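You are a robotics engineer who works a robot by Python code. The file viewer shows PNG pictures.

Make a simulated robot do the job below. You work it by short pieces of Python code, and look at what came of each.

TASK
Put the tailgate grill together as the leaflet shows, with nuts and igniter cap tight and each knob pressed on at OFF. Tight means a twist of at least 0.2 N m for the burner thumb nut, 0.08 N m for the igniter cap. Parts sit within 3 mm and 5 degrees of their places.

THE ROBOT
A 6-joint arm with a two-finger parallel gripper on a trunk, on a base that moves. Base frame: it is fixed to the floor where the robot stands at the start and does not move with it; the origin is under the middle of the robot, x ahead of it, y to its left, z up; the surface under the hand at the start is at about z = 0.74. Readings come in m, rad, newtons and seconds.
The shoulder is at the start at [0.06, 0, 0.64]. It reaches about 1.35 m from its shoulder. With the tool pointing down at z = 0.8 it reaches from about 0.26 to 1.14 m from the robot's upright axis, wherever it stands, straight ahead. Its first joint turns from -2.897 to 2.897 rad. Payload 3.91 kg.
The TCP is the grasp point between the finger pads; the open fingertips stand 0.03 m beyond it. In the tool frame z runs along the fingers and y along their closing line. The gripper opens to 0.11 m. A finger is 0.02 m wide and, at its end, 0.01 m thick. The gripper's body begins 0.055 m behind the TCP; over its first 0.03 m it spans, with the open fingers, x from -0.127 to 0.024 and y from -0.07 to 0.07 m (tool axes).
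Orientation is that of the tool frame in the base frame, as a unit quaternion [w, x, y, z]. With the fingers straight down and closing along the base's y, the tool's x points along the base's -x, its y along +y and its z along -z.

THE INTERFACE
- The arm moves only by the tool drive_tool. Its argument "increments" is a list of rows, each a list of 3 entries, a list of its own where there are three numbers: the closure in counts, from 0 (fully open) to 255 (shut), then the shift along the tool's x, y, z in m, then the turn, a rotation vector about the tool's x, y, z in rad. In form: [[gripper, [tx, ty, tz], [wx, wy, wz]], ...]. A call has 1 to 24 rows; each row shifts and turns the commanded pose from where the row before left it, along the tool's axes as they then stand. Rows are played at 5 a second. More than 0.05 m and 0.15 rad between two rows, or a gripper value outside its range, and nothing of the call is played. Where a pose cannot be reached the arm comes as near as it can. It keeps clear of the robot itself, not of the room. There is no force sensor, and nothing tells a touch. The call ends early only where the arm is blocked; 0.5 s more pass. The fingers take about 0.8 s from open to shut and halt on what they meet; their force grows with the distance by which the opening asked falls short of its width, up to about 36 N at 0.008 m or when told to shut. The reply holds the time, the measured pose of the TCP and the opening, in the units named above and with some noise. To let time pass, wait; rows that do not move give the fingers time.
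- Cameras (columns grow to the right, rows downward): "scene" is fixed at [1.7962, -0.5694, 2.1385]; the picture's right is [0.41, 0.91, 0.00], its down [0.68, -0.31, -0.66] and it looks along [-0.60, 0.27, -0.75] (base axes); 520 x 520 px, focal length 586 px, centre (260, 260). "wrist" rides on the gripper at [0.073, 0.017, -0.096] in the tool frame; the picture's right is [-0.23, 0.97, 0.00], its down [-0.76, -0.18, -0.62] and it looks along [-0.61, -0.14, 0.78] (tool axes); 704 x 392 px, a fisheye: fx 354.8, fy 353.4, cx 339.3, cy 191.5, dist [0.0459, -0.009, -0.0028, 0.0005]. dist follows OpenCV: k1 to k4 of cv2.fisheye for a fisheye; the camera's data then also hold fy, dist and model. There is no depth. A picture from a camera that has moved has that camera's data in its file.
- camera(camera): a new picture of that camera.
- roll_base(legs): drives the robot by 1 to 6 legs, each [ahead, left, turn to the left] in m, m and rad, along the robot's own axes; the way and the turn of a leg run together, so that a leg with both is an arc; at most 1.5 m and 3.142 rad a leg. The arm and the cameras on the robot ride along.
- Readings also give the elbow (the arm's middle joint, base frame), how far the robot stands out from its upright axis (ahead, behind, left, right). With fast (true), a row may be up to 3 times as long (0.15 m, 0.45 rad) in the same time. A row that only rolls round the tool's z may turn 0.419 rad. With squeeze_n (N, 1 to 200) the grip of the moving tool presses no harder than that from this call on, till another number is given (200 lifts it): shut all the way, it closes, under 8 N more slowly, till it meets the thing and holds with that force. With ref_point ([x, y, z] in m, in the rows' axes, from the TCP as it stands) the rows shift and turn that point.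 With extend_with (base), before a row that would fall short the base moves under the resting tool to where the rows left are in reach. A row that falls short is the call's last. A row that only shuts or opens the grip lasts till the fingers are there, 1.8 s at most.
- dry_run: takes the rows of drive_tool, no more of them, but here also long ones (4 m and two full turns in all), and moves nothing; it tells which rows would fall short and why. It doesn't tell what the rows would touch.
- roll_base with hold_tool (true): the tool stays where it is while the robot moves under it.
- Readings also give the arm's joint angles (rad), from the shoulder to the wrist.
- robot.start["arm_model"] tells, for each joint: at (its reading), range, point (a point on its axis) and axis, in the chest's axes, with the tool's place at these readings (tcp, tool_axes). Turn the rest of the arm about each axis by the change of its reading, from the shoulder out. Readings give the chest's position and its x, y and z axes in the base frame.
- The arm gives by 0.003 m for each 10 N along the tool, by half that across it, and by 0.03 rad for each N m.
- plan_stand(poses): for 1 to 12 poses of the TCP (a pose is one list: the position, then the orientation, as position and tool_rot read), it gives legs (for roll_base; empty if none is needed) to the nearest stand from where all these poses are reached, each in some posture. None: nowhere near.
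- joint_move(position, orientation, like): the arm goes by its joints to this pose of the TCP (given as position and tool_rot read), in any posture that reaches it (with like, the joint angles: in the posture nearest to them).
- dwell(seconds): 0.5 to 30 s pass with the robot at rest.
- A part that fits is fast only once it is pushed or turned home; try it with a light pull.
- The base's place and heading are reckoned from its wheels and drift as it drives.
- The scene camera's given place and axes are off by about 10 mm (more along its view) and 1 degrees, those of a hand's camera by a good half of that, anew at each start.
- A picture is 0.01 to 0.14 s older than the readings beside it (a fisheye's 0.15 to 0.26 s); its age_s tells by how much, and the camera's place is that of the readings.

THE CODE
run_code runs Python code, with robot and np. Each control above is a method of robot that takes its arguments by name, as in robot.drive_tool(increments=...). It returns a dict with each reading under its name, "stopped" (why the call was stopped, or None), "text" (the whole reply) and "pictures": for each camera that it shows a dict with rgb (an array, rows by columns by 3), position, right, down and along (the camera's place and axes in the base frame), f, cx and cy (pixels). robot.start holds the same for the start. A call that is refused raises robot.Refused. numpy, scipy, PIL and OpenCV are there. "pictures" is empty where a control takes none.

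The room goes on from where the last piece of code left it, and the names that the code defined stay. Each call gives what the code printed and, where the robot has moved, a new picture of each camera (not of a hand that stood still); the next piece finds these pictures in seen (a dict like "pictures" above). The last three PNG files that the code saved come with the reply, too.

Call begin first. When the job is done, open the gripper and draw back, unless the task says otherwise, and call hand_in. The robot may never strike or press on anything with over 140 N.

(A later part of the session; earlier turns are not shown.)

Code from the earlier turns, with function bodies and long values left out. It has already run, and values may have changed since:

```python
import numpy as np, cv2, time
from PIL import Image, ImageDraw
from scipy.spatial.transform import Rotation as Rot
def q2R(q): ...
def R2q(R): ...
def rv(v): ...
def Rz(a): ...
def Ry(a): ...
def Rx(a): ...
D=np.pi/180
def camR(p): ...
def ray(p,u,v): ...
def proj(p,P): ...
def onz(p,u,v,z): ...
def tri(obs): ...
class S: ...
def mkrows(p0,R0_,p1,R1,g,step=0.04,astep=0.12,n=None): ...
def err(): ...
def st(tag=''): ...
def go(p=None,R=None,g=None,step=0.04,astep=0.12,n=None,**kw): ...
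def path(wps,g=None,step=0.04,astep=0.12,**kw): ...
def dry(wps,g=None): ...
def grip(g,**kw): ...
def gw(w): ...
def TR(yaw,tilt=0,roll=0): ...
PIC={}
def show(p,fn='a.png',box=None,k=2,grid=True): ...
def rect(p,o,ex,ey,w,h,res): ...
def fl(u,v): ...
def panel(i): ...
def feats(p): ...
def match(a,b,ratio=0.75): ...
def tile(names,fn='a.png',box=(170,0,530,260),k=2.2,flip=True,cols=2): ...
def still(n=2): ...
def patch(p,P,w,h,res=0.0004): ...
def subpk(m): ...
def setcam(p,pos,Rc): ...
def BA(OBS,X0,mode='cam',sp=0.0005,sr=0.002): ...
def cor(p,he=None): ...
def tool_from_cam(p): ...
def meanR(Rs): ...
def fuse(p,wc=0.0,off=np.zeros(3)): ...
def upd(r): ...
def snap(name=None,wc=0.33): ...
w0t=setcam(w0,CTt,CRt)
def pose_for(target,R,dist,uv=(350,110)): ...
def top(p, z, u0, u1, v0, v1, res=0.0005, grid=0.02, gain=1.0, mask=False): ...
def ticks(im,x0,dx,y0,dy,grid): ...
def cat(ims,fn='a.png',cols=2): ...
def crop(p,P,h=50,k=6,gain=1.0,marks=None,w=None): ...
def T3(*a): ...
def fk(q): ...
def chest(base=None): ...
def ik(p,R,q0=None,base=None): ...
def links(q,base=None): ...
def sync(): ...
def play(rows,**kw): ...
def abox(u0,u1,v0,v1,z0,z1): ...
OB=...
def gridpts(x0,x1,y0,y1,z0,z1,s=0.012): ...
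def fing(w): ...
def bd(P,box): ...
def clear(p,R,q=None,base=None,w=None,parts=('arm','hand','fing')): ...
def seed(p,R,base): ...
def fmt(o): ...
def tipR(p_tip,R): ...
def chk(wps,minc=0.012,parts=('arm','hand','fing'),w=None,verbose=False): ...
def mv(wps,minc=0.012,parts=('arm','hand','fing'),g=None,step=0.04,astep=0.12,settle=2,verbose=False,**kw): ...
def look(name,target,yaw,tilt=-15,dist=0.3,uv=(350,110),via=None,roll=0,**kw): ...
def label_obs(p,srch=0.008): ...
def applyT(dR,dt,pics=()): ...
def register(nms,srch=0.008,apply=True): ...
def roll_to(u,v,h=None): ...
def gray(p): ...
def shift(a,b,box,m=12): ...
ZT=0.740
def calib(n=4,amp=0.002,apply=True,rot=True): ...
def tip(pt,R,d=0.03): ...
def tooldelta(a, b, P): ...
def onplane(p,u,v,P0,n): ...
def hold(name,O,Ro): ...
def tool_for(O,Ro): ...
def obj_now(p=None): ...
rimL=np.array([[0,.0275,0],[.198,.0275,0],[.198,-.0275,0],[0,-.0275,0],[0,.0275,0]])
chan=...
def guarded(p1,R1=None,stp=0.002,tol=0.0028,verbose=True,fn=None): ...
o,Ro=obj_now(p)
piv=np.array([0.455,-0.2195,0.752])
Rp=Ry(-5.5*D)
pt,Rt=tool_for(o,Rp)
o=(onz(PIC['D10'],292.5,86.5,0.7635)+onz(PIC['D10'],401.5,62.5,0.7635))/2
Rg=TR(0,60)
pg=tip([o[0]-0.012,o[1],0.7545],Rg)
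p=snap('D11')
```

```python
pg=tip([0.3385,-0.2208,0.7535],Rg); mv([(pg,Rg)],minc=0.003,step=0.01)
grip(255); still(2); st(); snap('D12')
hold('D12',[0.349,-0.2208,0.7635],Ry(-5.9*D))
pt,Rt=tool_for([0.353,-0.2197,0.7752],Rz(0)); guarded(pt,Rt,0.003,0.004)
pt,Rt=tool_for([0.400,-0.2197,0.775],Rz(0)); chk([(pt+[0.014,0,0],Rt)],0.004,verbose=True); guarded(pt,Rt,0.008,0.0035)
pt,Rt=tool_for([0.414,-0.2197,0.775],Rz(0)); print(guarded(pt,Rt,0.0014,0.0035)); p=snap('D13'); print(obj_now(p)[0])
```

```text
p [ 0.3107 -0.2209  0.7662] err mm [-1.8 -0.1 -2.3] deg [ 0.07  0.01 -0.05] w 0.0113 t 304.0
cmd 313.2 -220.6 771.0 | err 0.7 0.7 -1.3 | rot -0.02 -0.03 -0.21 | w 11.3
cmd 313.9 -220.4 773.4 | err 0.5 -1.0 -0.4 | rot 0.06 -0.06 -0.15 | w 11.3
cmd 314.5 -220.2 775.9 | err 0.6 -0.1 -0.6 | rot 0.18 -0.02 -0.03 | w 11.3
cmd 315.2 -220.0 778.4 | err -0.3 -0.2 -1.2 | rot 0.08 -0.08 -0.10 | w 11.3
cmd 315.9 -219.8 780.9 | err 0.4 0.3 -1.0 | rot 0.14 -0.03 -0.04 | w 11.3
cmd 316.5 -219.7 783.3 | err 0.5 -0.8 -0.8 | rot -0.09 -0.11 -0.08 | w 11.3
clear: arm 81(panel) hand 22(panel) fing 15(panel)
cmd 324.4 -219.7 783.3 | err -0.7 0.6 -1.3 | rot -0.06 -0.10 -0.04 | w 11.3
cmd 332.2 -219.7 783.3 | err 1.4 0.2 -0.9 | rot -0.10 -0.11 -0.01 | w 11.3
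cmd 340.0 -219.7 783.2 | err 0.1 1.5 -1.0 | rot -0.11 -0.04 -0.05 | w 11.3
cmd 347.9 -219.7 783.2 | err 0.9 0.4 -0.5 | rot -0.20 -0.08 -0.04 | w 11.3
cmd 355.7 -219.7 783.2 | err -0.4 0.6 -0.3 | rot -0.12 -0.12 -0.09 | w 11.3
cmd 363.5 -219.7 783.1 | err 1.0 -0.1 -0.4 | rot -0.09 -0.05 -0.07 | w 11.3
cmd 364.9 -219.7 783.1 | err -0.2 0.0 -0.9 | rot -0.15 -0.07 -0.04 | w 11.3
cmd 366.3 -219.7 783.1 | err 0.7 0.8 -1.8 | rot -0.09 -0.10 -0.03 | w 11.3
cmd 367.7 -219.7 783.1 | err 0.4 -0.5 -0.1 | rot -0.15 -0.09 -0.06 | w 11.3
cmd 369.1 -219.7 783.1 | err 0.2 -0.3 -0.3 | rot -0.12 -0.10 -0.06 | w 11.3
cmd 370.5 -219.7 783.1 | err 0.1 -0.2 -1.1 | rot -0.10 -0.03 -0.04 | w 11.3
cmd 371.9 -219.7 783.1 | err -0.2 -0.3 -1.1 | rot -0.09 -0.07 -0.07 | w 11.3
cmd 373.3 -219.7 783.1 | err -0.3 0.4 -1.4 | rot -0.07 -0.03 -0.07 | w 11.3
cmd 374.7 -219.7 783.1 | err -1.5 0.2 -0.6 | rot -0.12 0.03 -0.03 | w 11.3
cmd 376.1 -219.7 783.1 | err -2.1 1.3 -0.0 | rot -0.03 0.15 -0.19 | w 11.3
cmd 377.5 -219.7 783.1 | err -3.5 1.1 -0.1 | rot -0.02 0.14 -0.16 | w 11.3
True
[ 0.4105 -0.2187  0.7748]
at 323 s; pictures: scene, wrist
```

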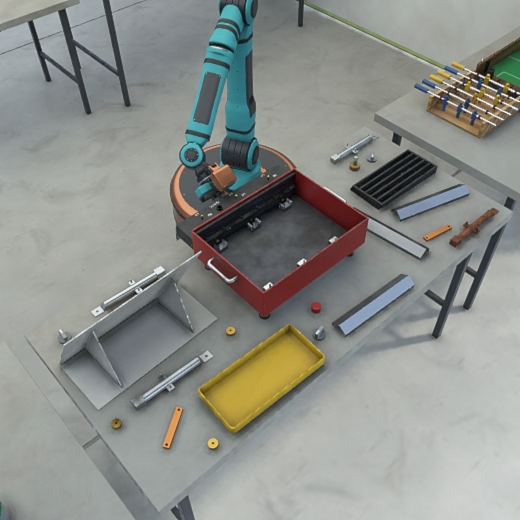

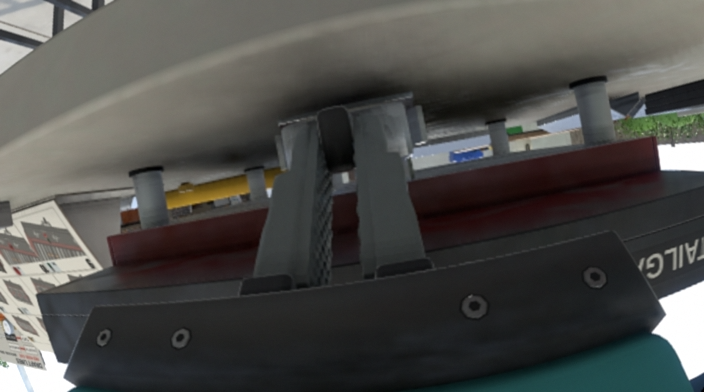

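```python
go(S.cp+[-0.0028,0,-0.0005]); still(1); grip(gw(0.03)); still(1)
go(S.cp+[-0.04,0,0.01],step=0.01); mv([([0.29,-0.22,0.83],TR(0,45))]); p=snap('D14')
crop(p,(350,100),h=90,w=120,k=4,gain=1.4,marks=[np.array([0.4105,-0.2195,0.774])+rimL]).save('a.png')
mv([([0.30,-0.2,1.0],TR(0,10)),([0.42,0.2,1.0],TR(40,0))],g=0)
look('B0',[0.435,0.36,0.755],90,-12,0.24,verbose=True)
look('B1',[0.435,0.36,0.755],0,5,0.22,verbose=True)
look('B2',[0.435,0.36,0.755],-60,-5,0.24,verbose=True)
cat([top(n,0.755,0.39,0.48,0.22,0.50,0.0002,0.01,1.1) for n in ['P3','B0','B1','B2']],'b.png',1)
```

```text
clear: arm 199(tabL) hand 110(tabL) fing 111(table)
clear: arm 193(tabL) hand 109(tabL) fing 85(tabL)
clear: arm 194(tabL) hand 134(tabL) fing 82(tabL)
at 343 s; pictures: scene, wrist, a.png, b.png
```

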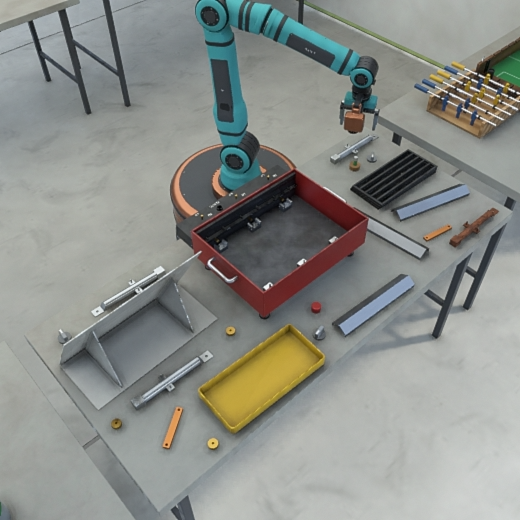

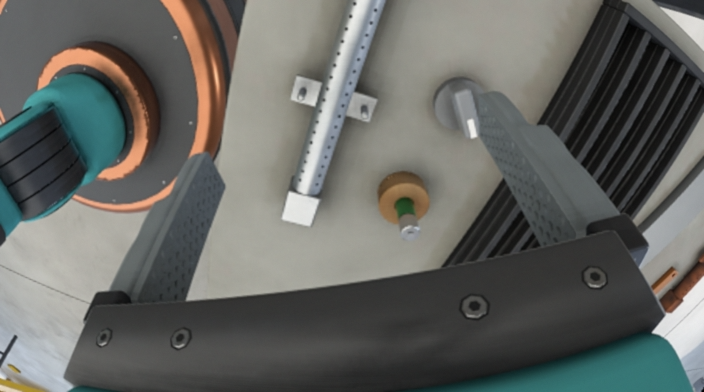

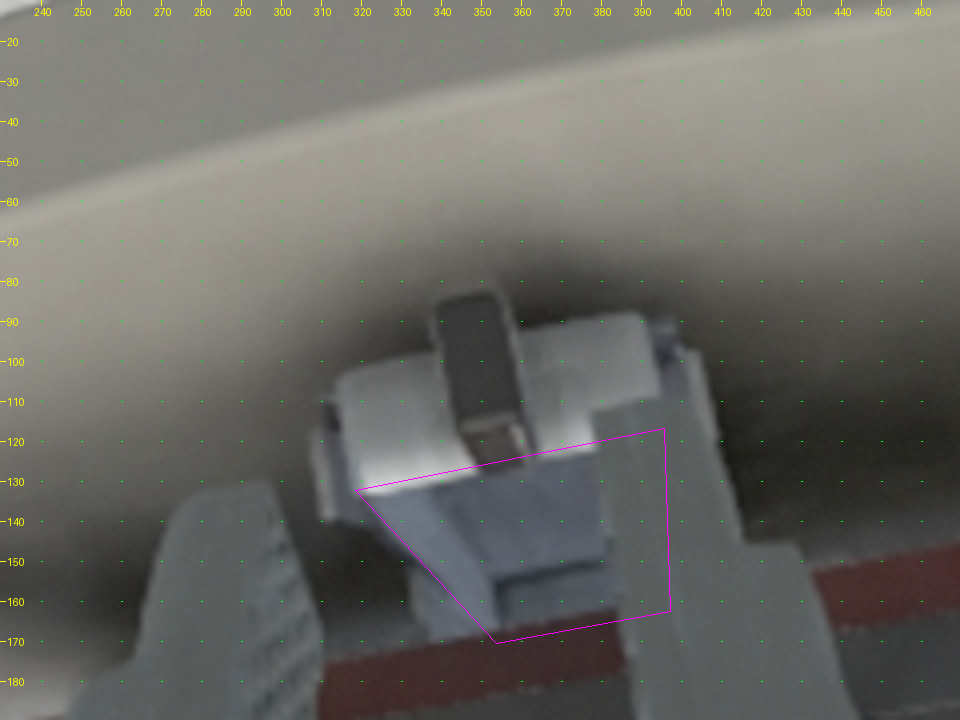

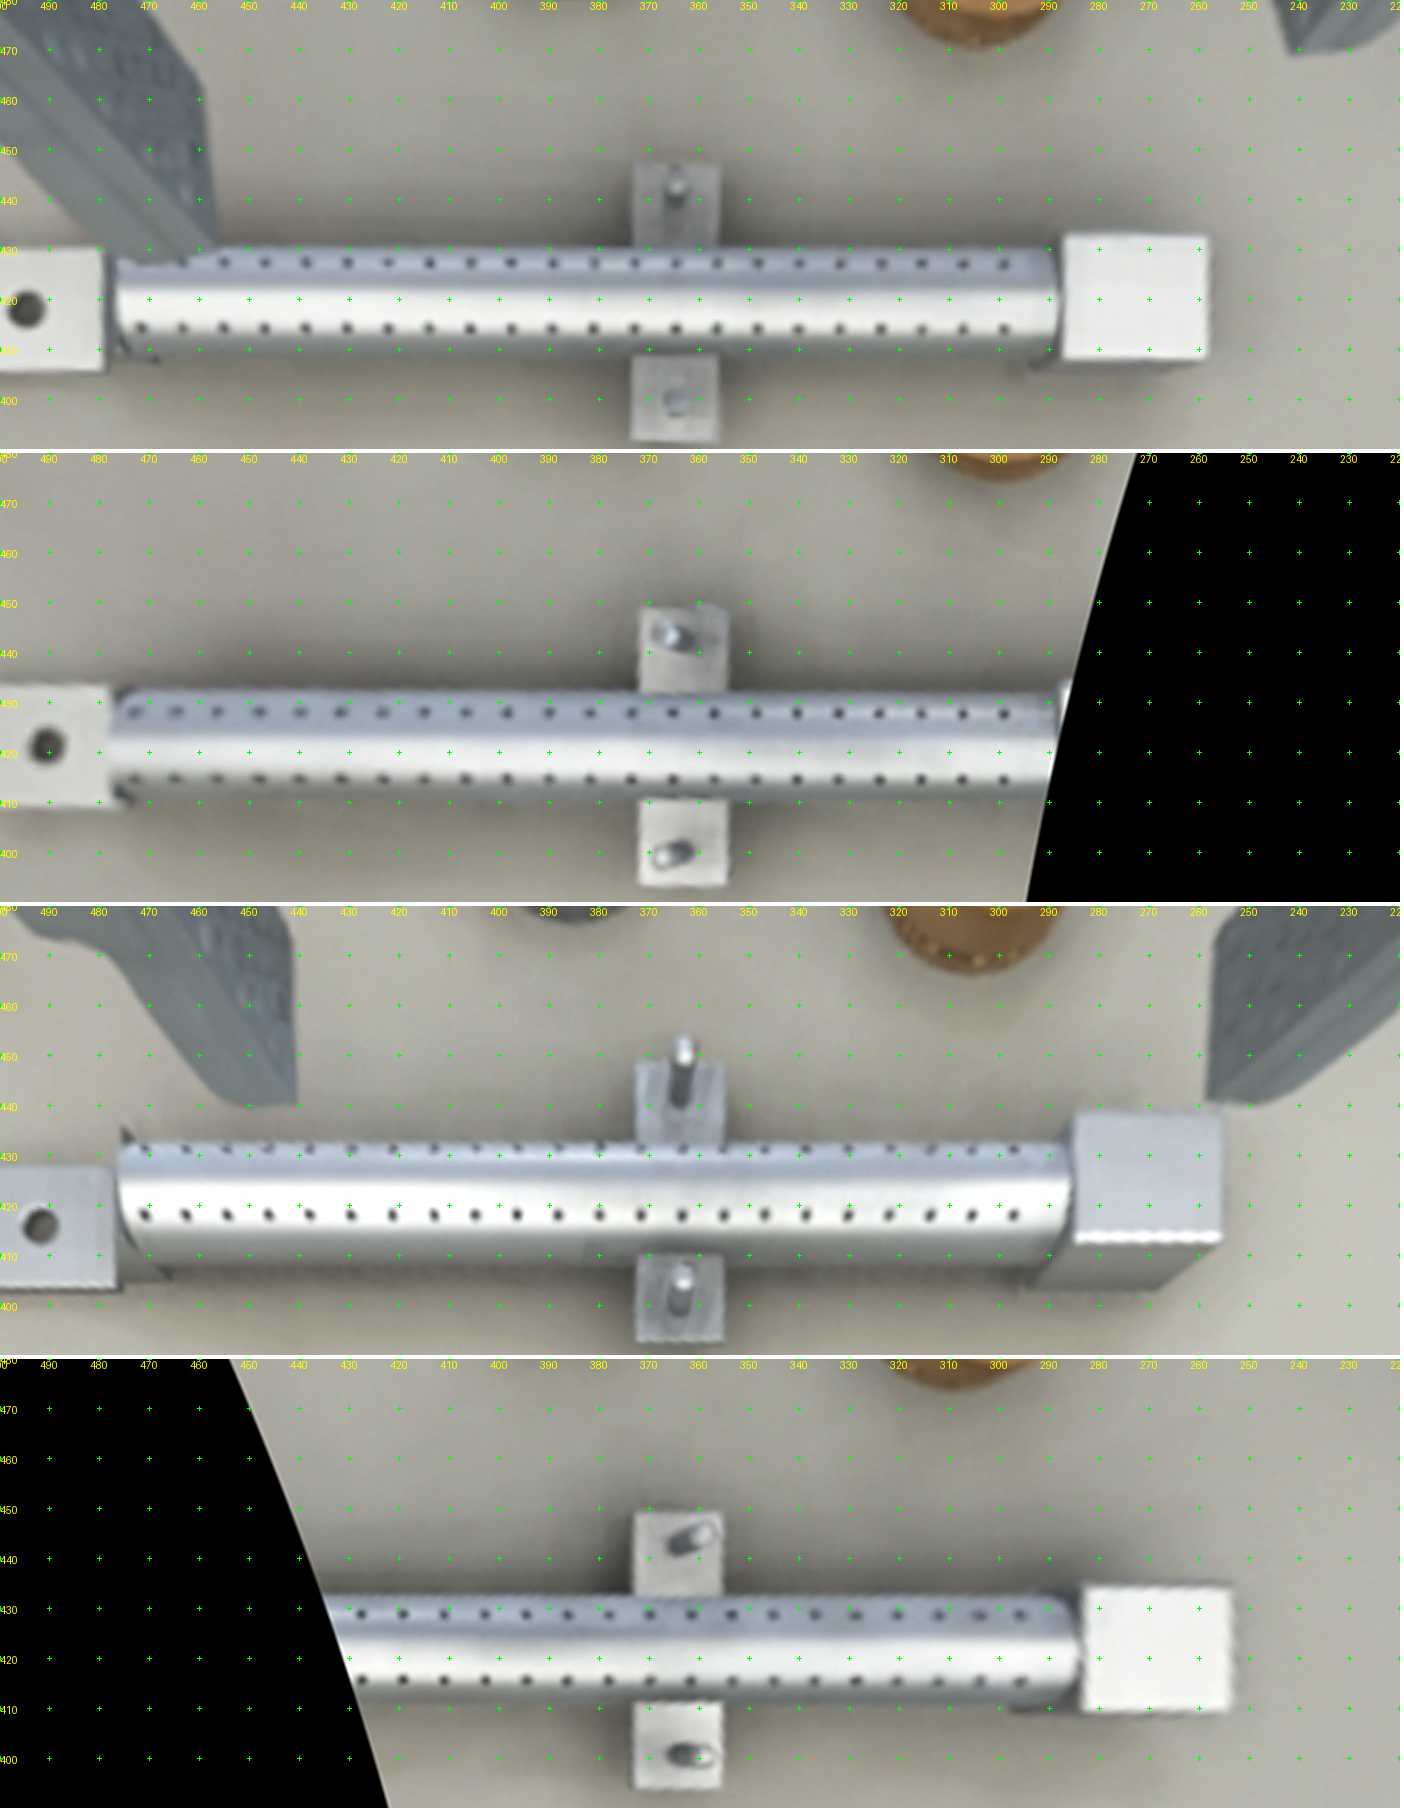

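```python
def TT(z,u1,v1,res,*a):
    obs=[]
    for i in range(0,len(a),3):
        p=PIC[a[i]]; P=np.array([u1-(a[i+2]+0.5)*res,v1-(a[i+1]+0.5)*res,z]); obs.append((p,*proj(p,P)))
    P,e=tri(obs); print(np.round(P*1000,1),e); return P
f=lambda *a:TT(0.755,0.48,0.50,0.0002,*a)
print('hole'); hC=f('P3',27,309,'B0',47,293,'B1',41,320)
print('head'); hd=[f('P3',1063,234,'B1',1074,207,'B2',1083,224),f('P3',1209,236,'B1',1222,207,'B2',1232,224),f('P3',1208,358,'B1',1222,335,'B2',1231,352),f('P3',1063,359,'B1',1074,336,'B2',1083,351)]
print('pins'); pn=[f('P3',677,186,'B0',668,181,'B1',684,143,'B2',703,175),f('P3',676,402,'B0',665,402,'B1',683,370,'B2',705,396)]
print('wings'); f('P3',633,165,'B0',640,154,'B1',636,158,'B2',634,153); f('P3',719,440,'B0',728,432,'B1',724,434,'B2',723,429)
print('ports'); f('P3',1004,329,'B0',1004,327,'B1',1014,309,'B2',1021,322); f('P3',1004,264,'B0',1004,261,'B1',1014,243,'B2',1021,256)
print('tab'); f('P3',102,370,'B0',110,355,'B1',117,382)
cat([crop(n,P,h=50,w=60,k=5,gain=1.2) for n,P in [('B1',(0.42,0.485,0.745)),('B0',(0.42,0.485,0.745)),('D10',(0.43,-0.56,0.75)),('F4',(0.43,-0.56,0.75))]],'a.png',2)
```

```text
hole
[420.9 499.2 744.2] [1.5, 0.7, 1.2]
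head
[432.7 289.7 763.8] [2.1, 0.6, 1.7]
[432.4 261.6 764.3] [2.3, 0.5, 1.9]
[408.3 261.7 764.2] [1.7, 0.5, 1.4]
[408.4 289.5 763.4] [2.0, 0.6, 1.6]
pins
[441.9 363.8 766.9] [3.3, 1.4, 1.7, 1.4]
[400.1 364.  767.2] [2.8, 0.9, 0.8, 1.7]
wings
[449.  372.8 753.2] [2.1, 0.7, 0.7, 1.1]
[393.2 355.1 753.5] [2.2, 0.7, 0.7, 1.3]
ports
[414.5 299.7 760.8] [2.1, 0.9, 0.9, 1.0]
[427.4 299.7 760.8] [2.2, 0.9, 0.9, 1.1]
tab
[407.7 482.9 746.3] [1.1, 1.8, 2.5]
at 343 s; pictures: a.png
```

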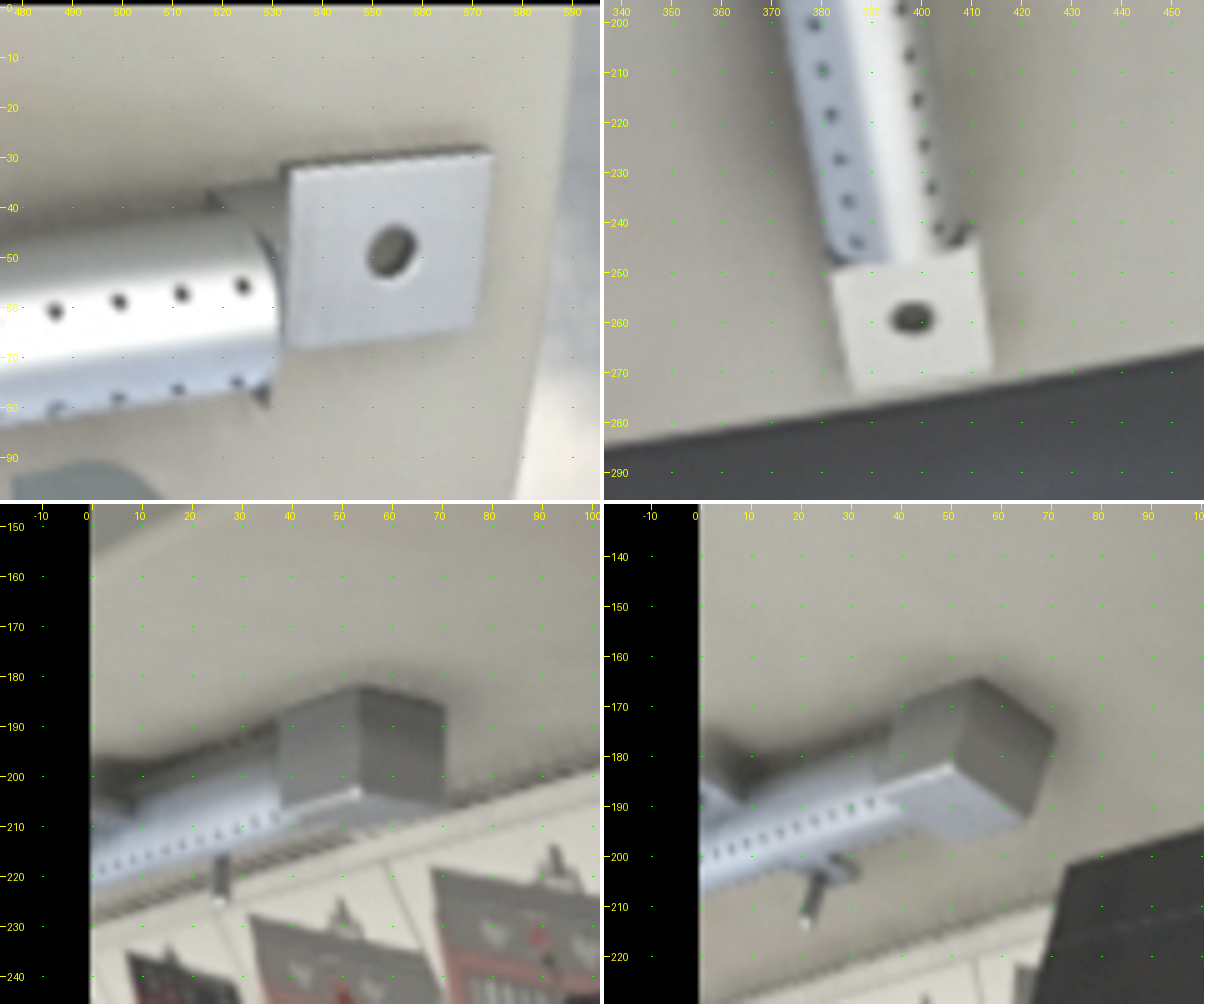

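```python
for uv in [(612,231),(93,306),(665,315),(65,378),(360,266)]:
    print(uv,onz(w0t,*uv,-0.055),onplane(w0t,*uv,[0.024,0,0],np.array([1.,0,0])),onplane(w0t,*uv,[0.018,0,0],np.array([1.,0,0])))
cat([top(n,0.9005,*b,0.00015,0.01,1.5) for n,b in [('D2',(0.75,0.82,-0.06,0.01)),('G2',(0.75,0.82,-0.06,0.01)),('C14',(0.46,0.53,-0.06,0.01)),('C4',(0.46,0.53,-0.06,0.01)),('C4',(0.46,0.53,-0.45,-0.38)),('P7',(0.75,0.82,-0.45,-0.38))]],'a.png',3)
```

```text
(612, 231) [ 0.0207  0.0566 -0.055 ] [ 0.024   0.054  -0.0574] [ 0.018   0.0587 -0.053 ]
(93, 306) [ 0.0209 -0.058  -0.055 ] [ 0.024  -0.0536 -0.0573] [ 0.018  -0.0623 -0.0528]
(665, 315) [-0.0348  0.1016 -0.055 ] [ 0.024   0.0543 -0.0757] [ 0.018   0.0592 -0.0736]
(65, 378) [-0.0354 -0.1373 -0.055 ] [ 0.024  -0.0527 -0.0758] [ 0.018  -0.0613 -0.0737]
(360, 266) [ 0.0255  0.0083 -0.055 ] [ 0.024   0.0081 -0.0538] [ 0.018   0.0071 -0.0489]
at 343 s; pictures: a.png
```

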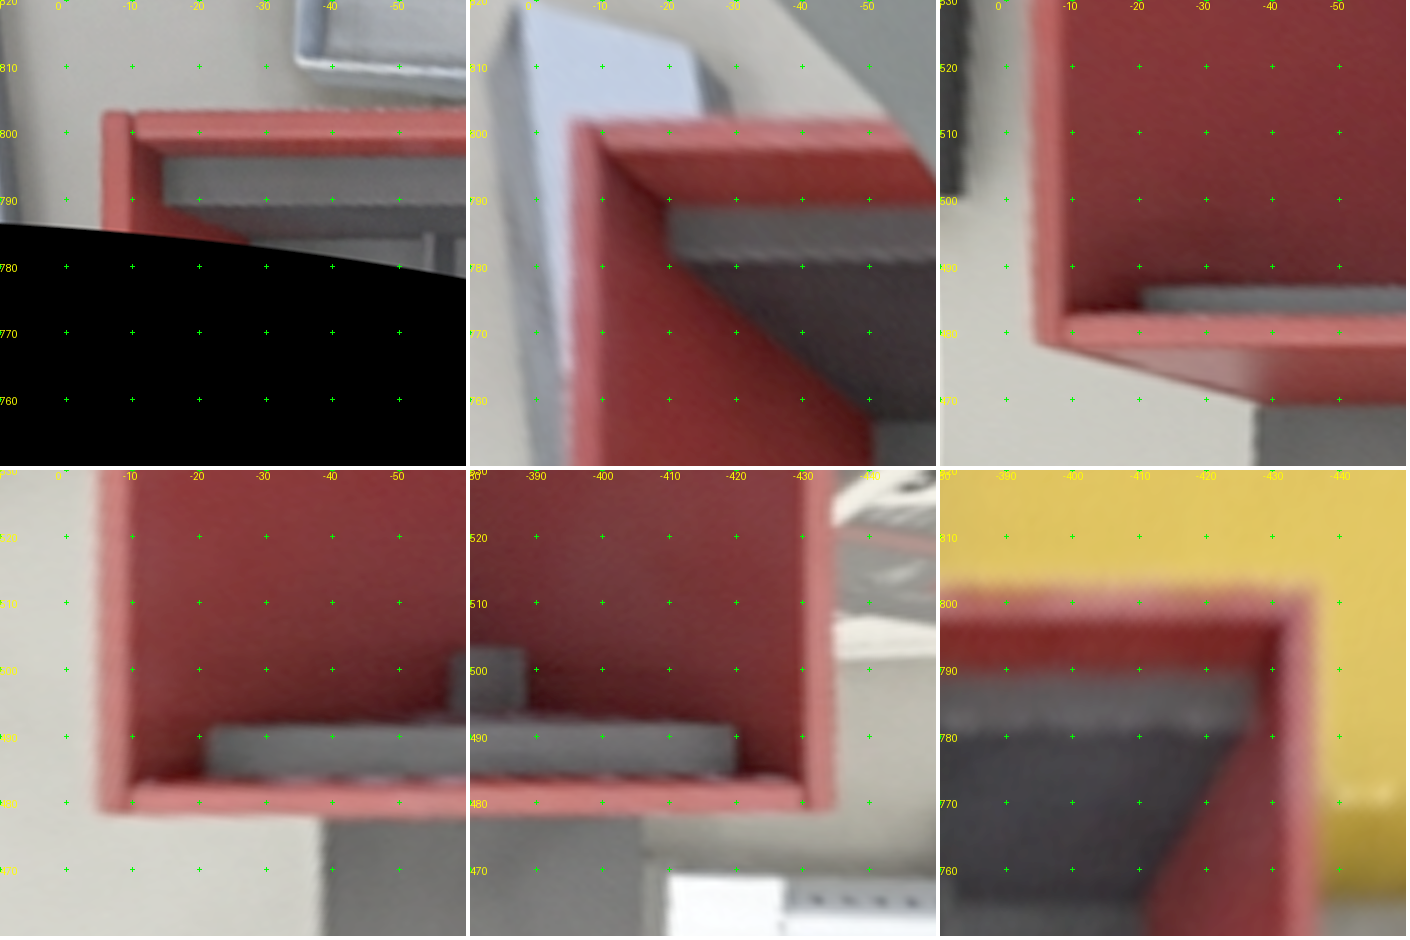

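```python
HAND=np.vstack([gridpts(-0.026,0.026,-0.06,0.06,-0.075,-0.055),gridpts(-0.035,0.035,-0.07,0.07,-0.14,-0.072,0.015),gridpts(-0.135,-0.026,-0.045,0.045,-0.14,-0.055,0.015),gridpts(0.03,0.095,-0.005,0.04,-0.13,-0.073,0.015)])
OB.update(wallF=abox(0.478,0.492,-0.435,-0.005,0.79,0.9005),wallB=abox(0.789,0.802,-0.435,-0.005,0.79,0.9005),wallR=abox(0.478,0.802,-0.435,-0.43,0.79,0.9005),wallL=abox(0.478,0.802,-0.01,-0.005,0.79,0.9005))
OB['table']=abox(0.345,1.03,-0.965,0.52,0.68,ZT); OB['tabL']=abox(0.3,1.2,0.53,1.8,0.70,0.80); OB['batt']=abox(0.475,0.515,0.285,0.325,0.74,0.805)
Rg=TR(-90,0); pg=np.array([0.4208,0.451,0.7735])
mv([(pg+[0,0,0.12],Rg),(pg+[0,0,0.03],Rg)],g=gw(0.045),verbose=True); calib(); p=snap('B3')
def circ(c,r,n=24,R=np.eye(3)): a=np.linspace(0,2*np.pi,n+1); return np.asarray(c)+np.c_[r*np.cos(a),r*np.sin(a),0*a]@R.T
crop(p,(340,90),h=90,w=130,k=4,marks=[circ(hC,0.0037),np.array([hC,np.mean(hd,0)*[1,1,0]+[0,0,0.7442]]),np.array([S.cp+[0,0,-0.03],S.cp+[0,0,-0.05]])]).save('a.png')
```

```text
clear: arm 111(tabL) hand 54(batt) fing 34(table)
calib mm [-1.25 -0.31 -0.65] deg [-0.19 -0.17 -0.11]
at 349 s; pictures: scene, wrist, a.png
```

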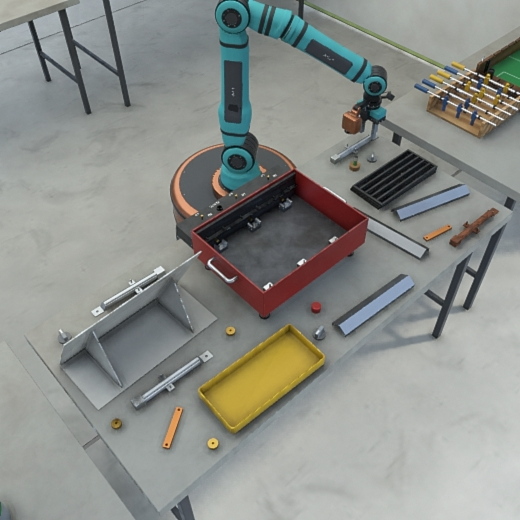

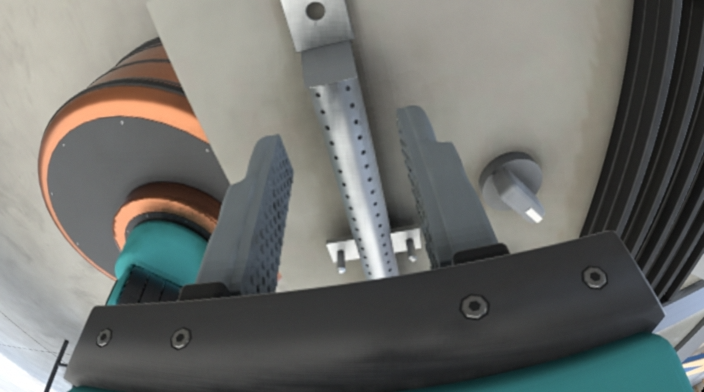

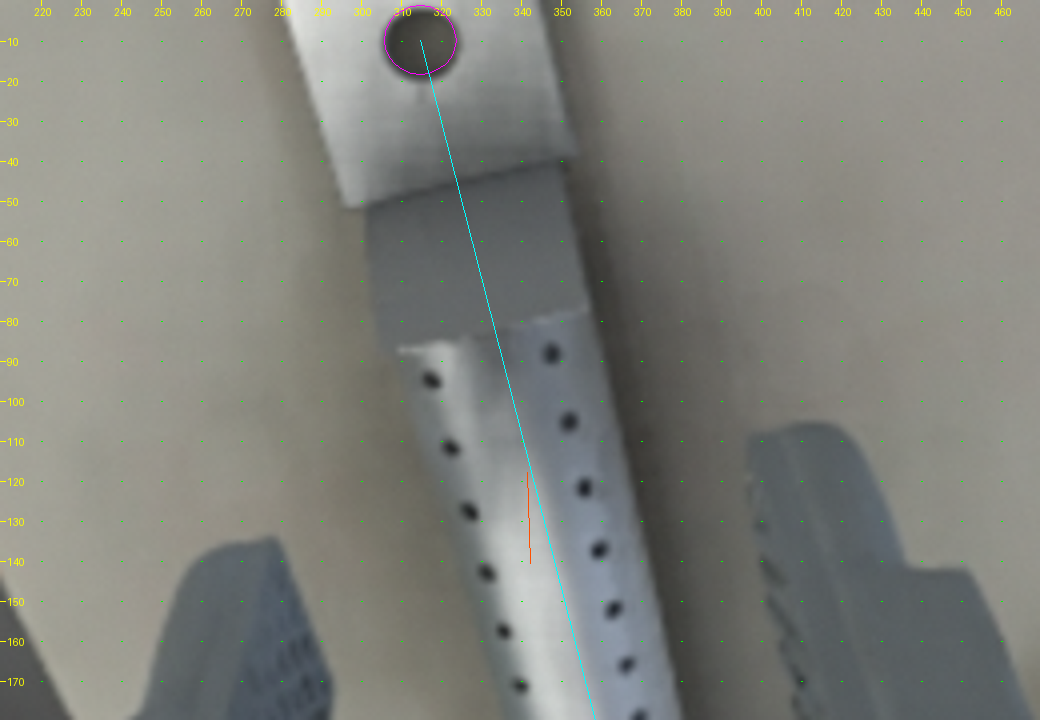

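```python
pg=np.array([0.4208,0.452,0.7735]); mv([(pg,Rg)],minc=0.002,step=0.01); snap('B4')
grip(255); still(2); st(); snap('B5')
go(S.cp+[0,0,0.012],step=0.004); still(3); st(); snap('B6')
hold('B5',hC,Rz(90*D))     # origin: hole at the tab's top; x from head to tab
PINL=np.array([[-0.1353,0.021,0.0229],[-0.1353,-0.021,0.0229]])
def bmarks(n):
    o,Ro=obj_now(n); return [circ(o,0.0037,R=Ro),o+Ro@PINL[0],o+Ro@PINL[1]]
cat([crop(n,(360,140),h=140,w=100,k=3,marks=bmarks(n)) for n in ['B5','B6']],'a.png')
```

```text
p [0.42   0.4524 0.7725] err mm [-0.8  0.4 -1. ] deg [ 0.44  0.18 -0.06] w 0.0211 t 352.4
 p [0.4209 0.4531 0.7854] err mm [ 0.1  1.1 -0.1] deg [ 0.41  0.02 -0.06] w 0.0211 t 354.3
at 354 s; pictures: scene, wrist, a.png
```

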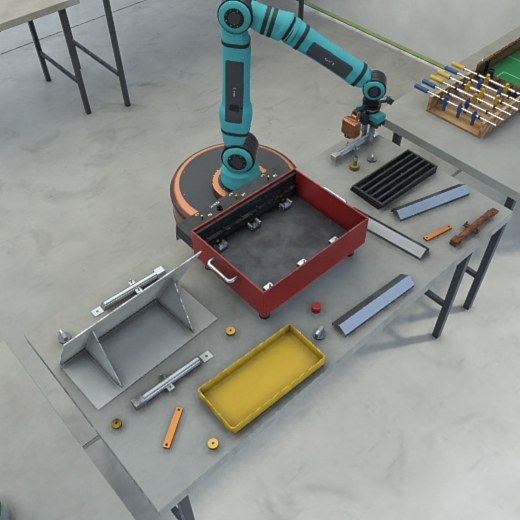

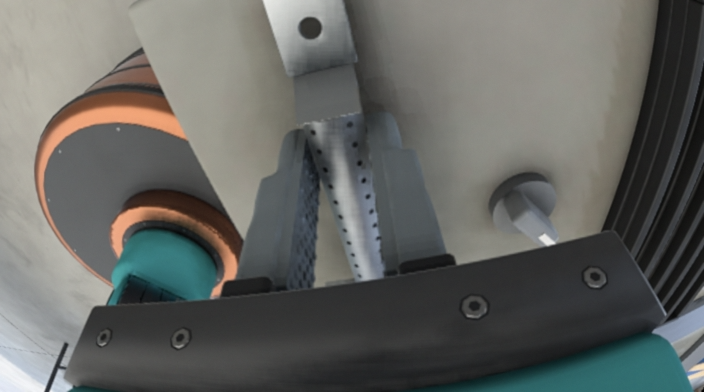

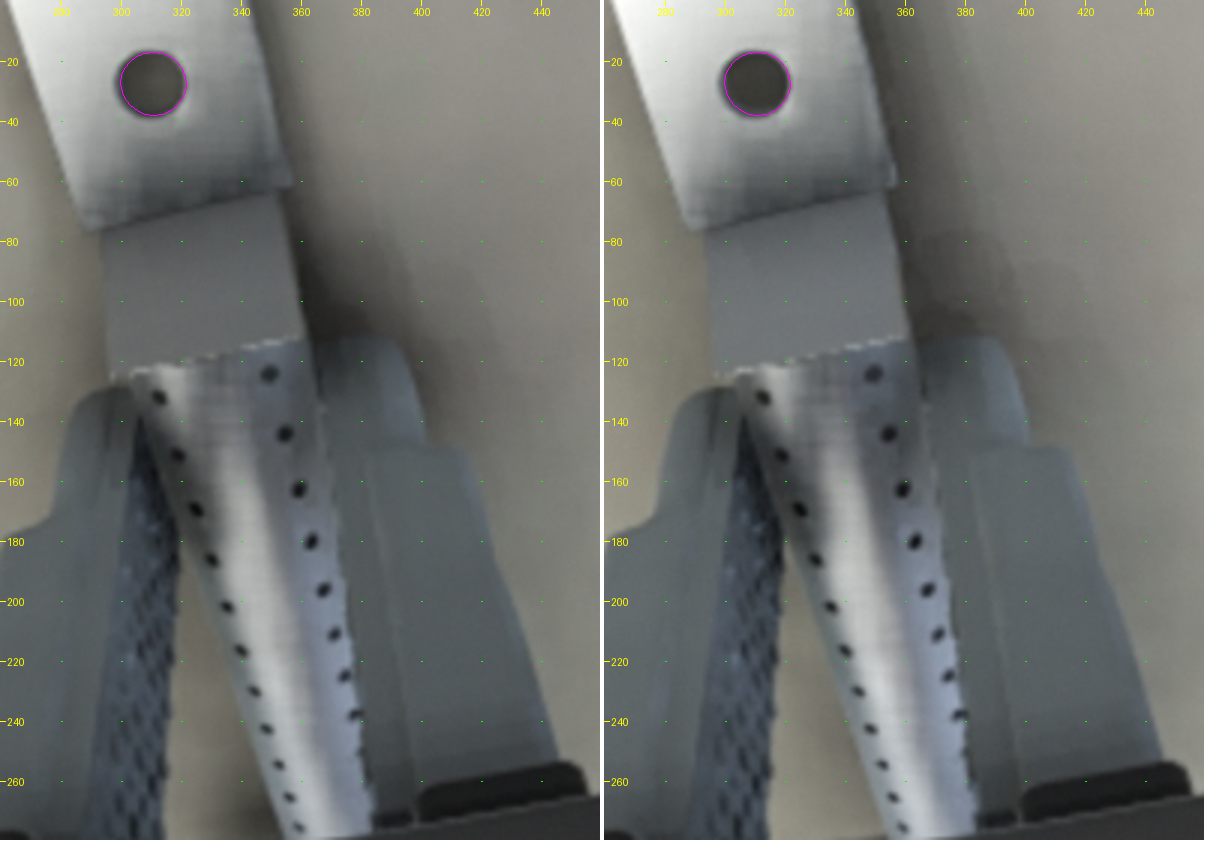

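```python
S.held=None
_clear0=clear
def clear(p,R,q=None,base=None,w=None,parts=('arm','hand','fing')):
    q,ok,out=_clear0(p,R,q,base,w,parts)
    if S.held is not None: out['held']=min((bd(p+S.held@R.T,b).min(),k) for k,b in OB.items())
    return q,ok,out
def setheld(P): S.held=S.ho+P@S.hR.T
BURN=np.vstack([gridpts(-0.2376,0.016,-0.012,0.012,-0.0035,0.02),gridpts(-0.145,-0.126,-0.028,0.028,0.005,0.023)])
setheld(BURN)
OB['ledF']=abox(0.49,0.503,-0.43,-0.01,0.84,0.855); OB['ledB']=abox(0.778,0.79,-0.43,-0.01,0.84,0.855)
VS=[-0.0797,-0.2197,-0.3597]; US=0.7458
wps=[(S.cp+[0,0,0.2],None),tool_for([0.66,0.2,0.96],Rz(50*D)),tool_for([US+0.008,VS[0]-0.028,0.96],Rz(0.01*D)),tool_for([US+0.008,VS[0]-0.028,0.835],Rz(0))]
mv(wps,minc=0.008,verbose=True,step=0.03,astep=0.1); calib(); p=snap('B7'); st()
def smarks(v): return [circ([US,v,0.8245],0.003),np.array([[US+a*0.015,v+b*0.014,0.8095] for a,b in[(1,1),(1,-1),(-1,-1),(-1,1),(1,1)]])]
crop(p,(290,60),h=70,w=110,k=6,marks=bmarks('B7')[:1]+smarks(VS[0])).save('a.png')
```

```text
clear: arm 81(wallB) hand 37(wallB) fing 37(floor) held 8(ledB)
calib mm [ 0.58  1.18 -0.86] deg [ 0.1  -0.02  0.06]
 p [ 0.7082 -0.107   0.8635] err mm [ 1.7  0.5 -0.3] deg [ 0.05 -0.18 -0.  ] w 0.0211 t 367.5
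at 368 s; pictures: scene, wrist, a.png
```

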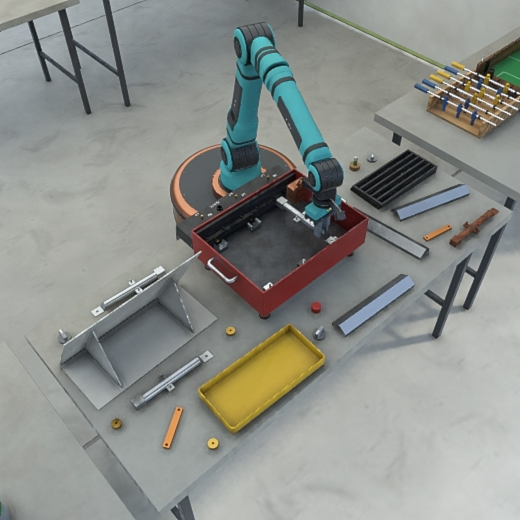

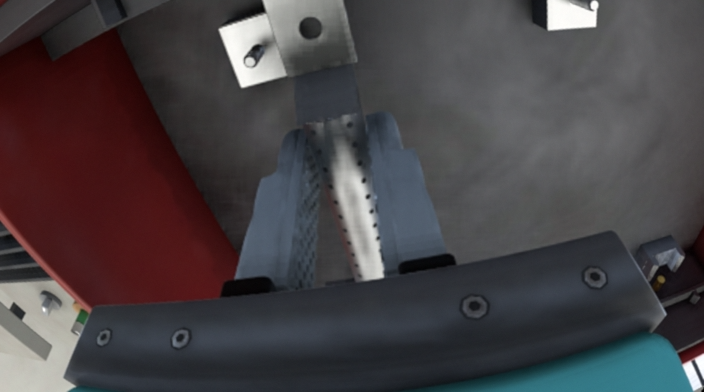

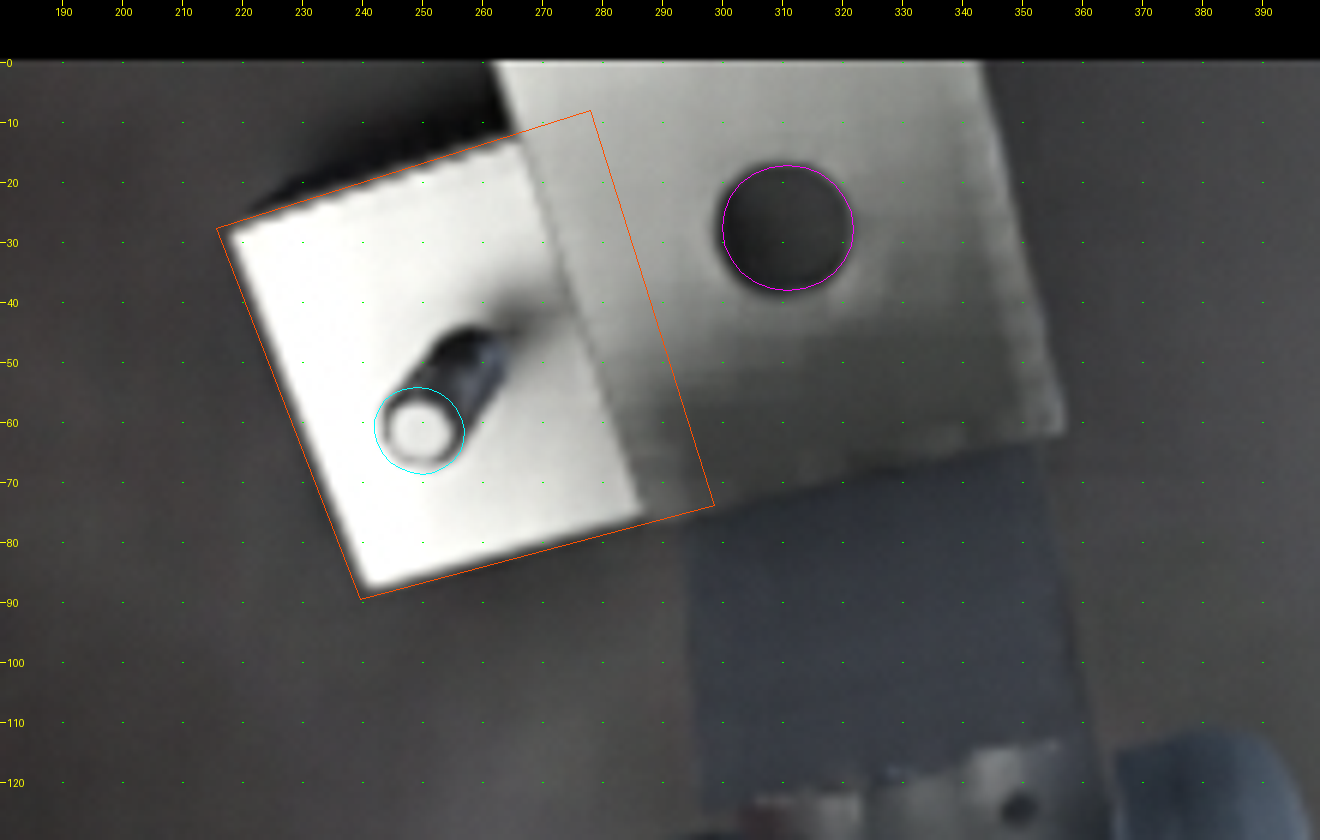

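```python
go(*tool_for([US+0.003,VS[0],0.835],Rz(0)),step=0.01); go(*tool_for([US,VS[0],0.8305],Rz(0)),step=0.003); still(2); p=snap('B8'); st()
sc=robot.camera(camera='scene')['pictures']['scene']
cat([crop(p,(310,45),h=45,w=60,k=7,marks=bmarks('B8')[:1]+smarks(VS[0])),Image.fromarray(sc['rgb']).crop((255,170,360,260)).resize((735,630),Image.BICUBIC)],'a.png')
```

```text
p [ 0.6985 -0.0805  0.8598] err mm [ 0.  -1.   0.5] deg [ 0.05 -0.18 -0.  ] w 0.0211 t 369.9
at 370 s; pictures: scene, wrist, a.png
```

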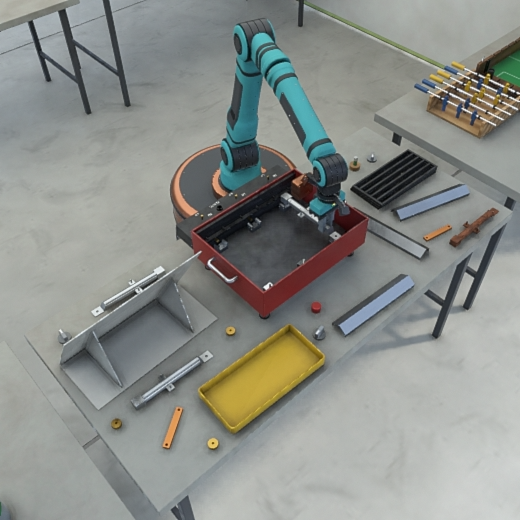

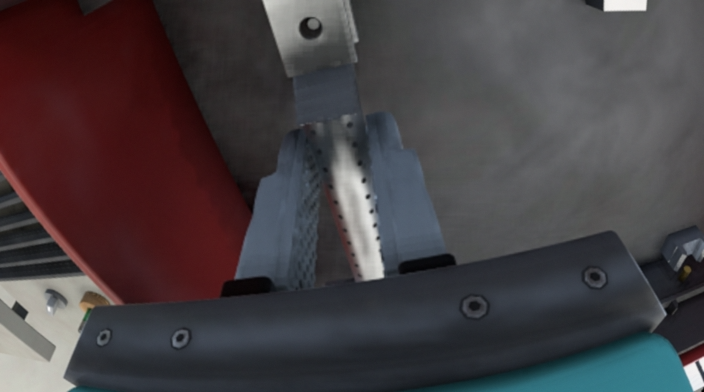

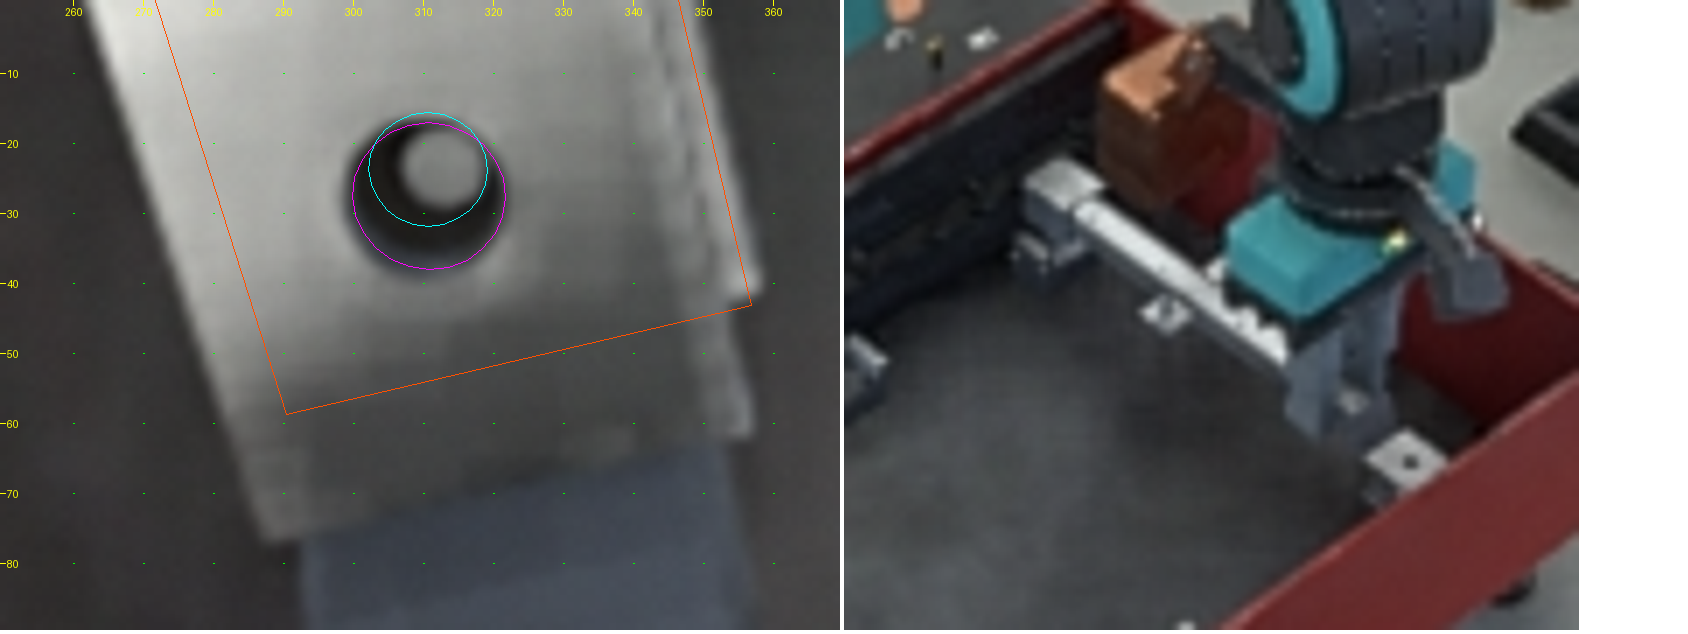

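```python
p=PIC['B8']; zo=obj_now(p)[0][2]; d=onz(p,312.7,23,0.8245)-onz(p,310.3,27.8,zo); d[2]=0; print(d*1000)
go(S.cp+d); 
hit=guarded(S.cp+[0,0,-0.0195],None,0.0015,0.003); p=snap('B9'); print(hit,obj_now(p)[0])
sc=robot.camera(camera='scene')['pictures']['scene']
cat([crop(p,(310,45),h=45,w=60,k=7,marks=bmarks('B9')[:1]+smarks(VS[0])),Image.fromarray(sc['rgb']).crop((255,170,360,260)).resize((735,630),Image.BICUBIC)],'a.png')
```

```text
[ 0.2542 -0.4418  0.    ]
cmd 698.7 -79.9 857.8 | err 1.2 -1.3 -0.3 | rot 0.14 0.00 0.03 | w 21.1
cmd 698.7 -79.9 856.3 | err 1.9 -0.7 -0.3 | rot 0.09 -0.05 0.04 | w 21.1
cmd 698.7 -79.9 854.8 | err 0.8 -0.7 -0.5 | rot 0.12 -0.02 0.05 | w 21.1
cmd 698.7 -79.9 853.3 | err 1.1 -0.2 -0.7 | rot 0.09 -0.02 0.07 | w 21.1
cmd 698.7 -79.9 851.8 | err 0.8 0.1 -0.8 | rot 0.16 -0.01 0.07 | w 21.1
cmd 698.7 -79.9 850.3 | err -0.1 -0.1 -0.5 | rot 0.12 -0.02 0.02 | w 21.1
cmd 698.7 -79.9 848.8 | err 1.0 -0.6 -1.0 | rot 0.11 -0.01 0.06 | w 21.1
cmd 698.7 -79.9 847.3 | err 1.7 -1.2 0.5 | rot 0.08 0.04 0.09 | w 21.1
cmd 698.7 -79.9 845.8 | err 1.0 -0.7 -0.0 | rot 0.03 0.04 0.12 | w 21.1
cmd 698.7 -79.9 844.3 | err 1.1 -0.5 0.5 | rot 0.07 0.04 0.13 | w 21.1
cmd 698.7 -79.9 842.8 | err 0.8 0.2 0.9 | rot 0.06 0.16 0.10 | w 21.1
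cmd 698.7 -79.9 841.3 | err 0.2 -0.1 2.0 | rot 0.07 0.25 0.09 | w 21.1
cmd 698.7 -79.9 839.8 | err 0.2 -0.1 3.5 | rot 0.07 0.26 0.07 | w 21.1
True [ 0.7461 -0.0802  0.8143]
at 382 s; pictures: scene, wrist, a.png
```

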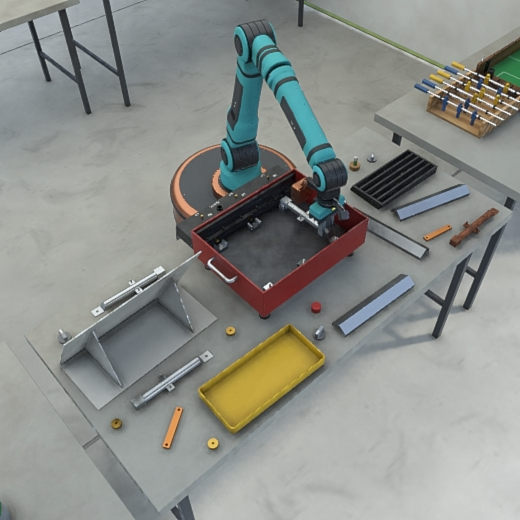

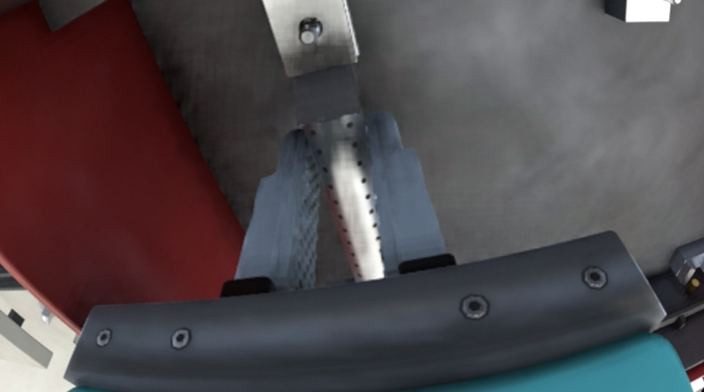

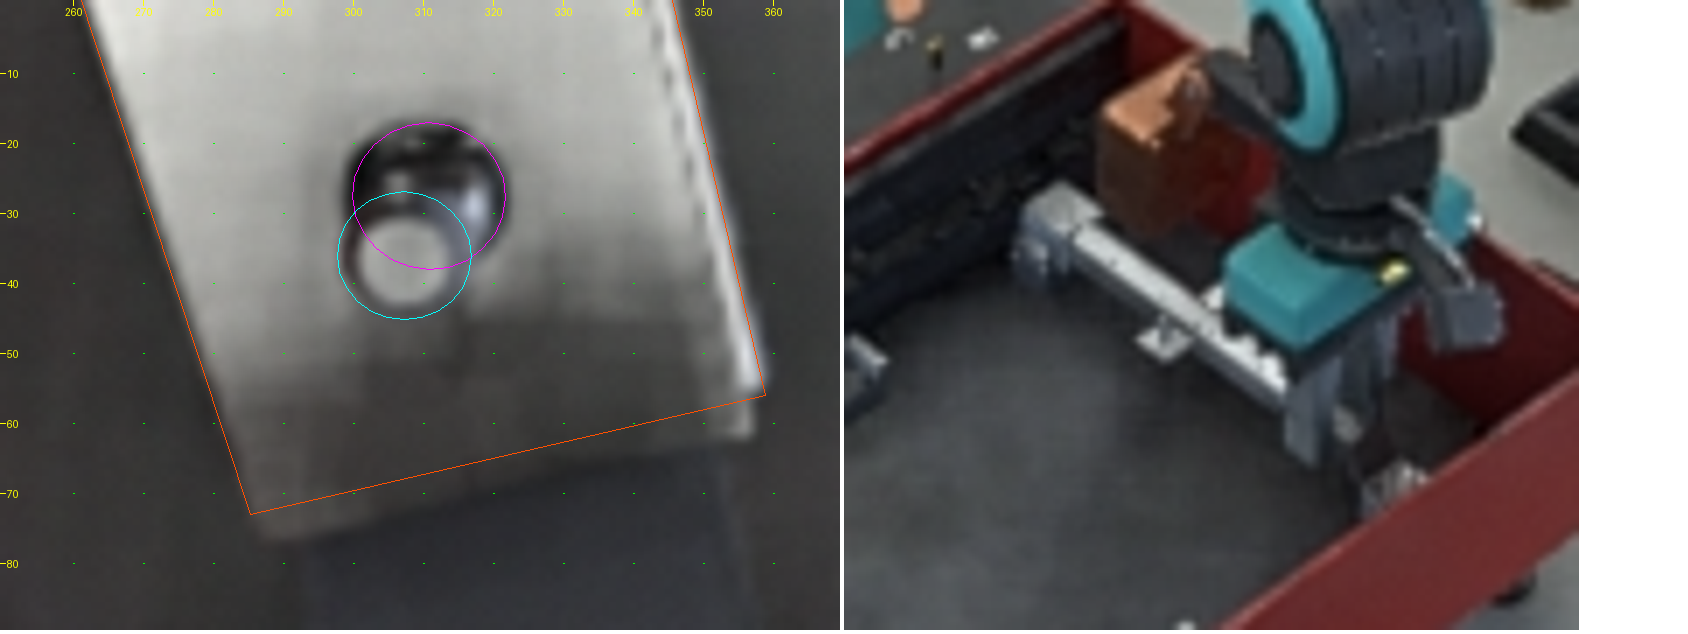

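```python
go(S.cp+[0,0,0.0025]); grip(gw(0.045)); still(1); S.held=None
go(S.cp+[0,0,0.11],step=0.02); grip(0)
look('B10',[0.55,VS[0],0.825],-175,-5,0.25,verbose=True)
look('B11',[0.60,VS[0],0.825],-90,-10,0.26,verbose=True)
def bmodel(v,z=0.8135): 
    o=np.array([US,v,z]); return [o+np.array([[-0.2376,.012,.02],[-0.2096,.012,.02],[-0.2096,-.012,.02],[-0.2376,-.012,.02],[-0.2376,.012,.02]]),o+PINL[0],o+PINL[1],circ(o,0.004)]
cat([crop('B10',(0.55,VS[0],0.825),h=90,w=100,k=4,gain=1.3,marks=bmodel(VS[0])),crop('B11',(0.6,VS[0],0.825),h=90,w=200,k=4,gain=1.3,marks=bmodel(VS[0]))],'a.png',1)
```

```text
clear: arm 153(wallL) hand 104(wallF) fing 24(wallL)
clear: arm 159(wallL) hand 101(wallF) fing 30(wallL)
at 391 s; pictures: scene, wrist, a.png
```

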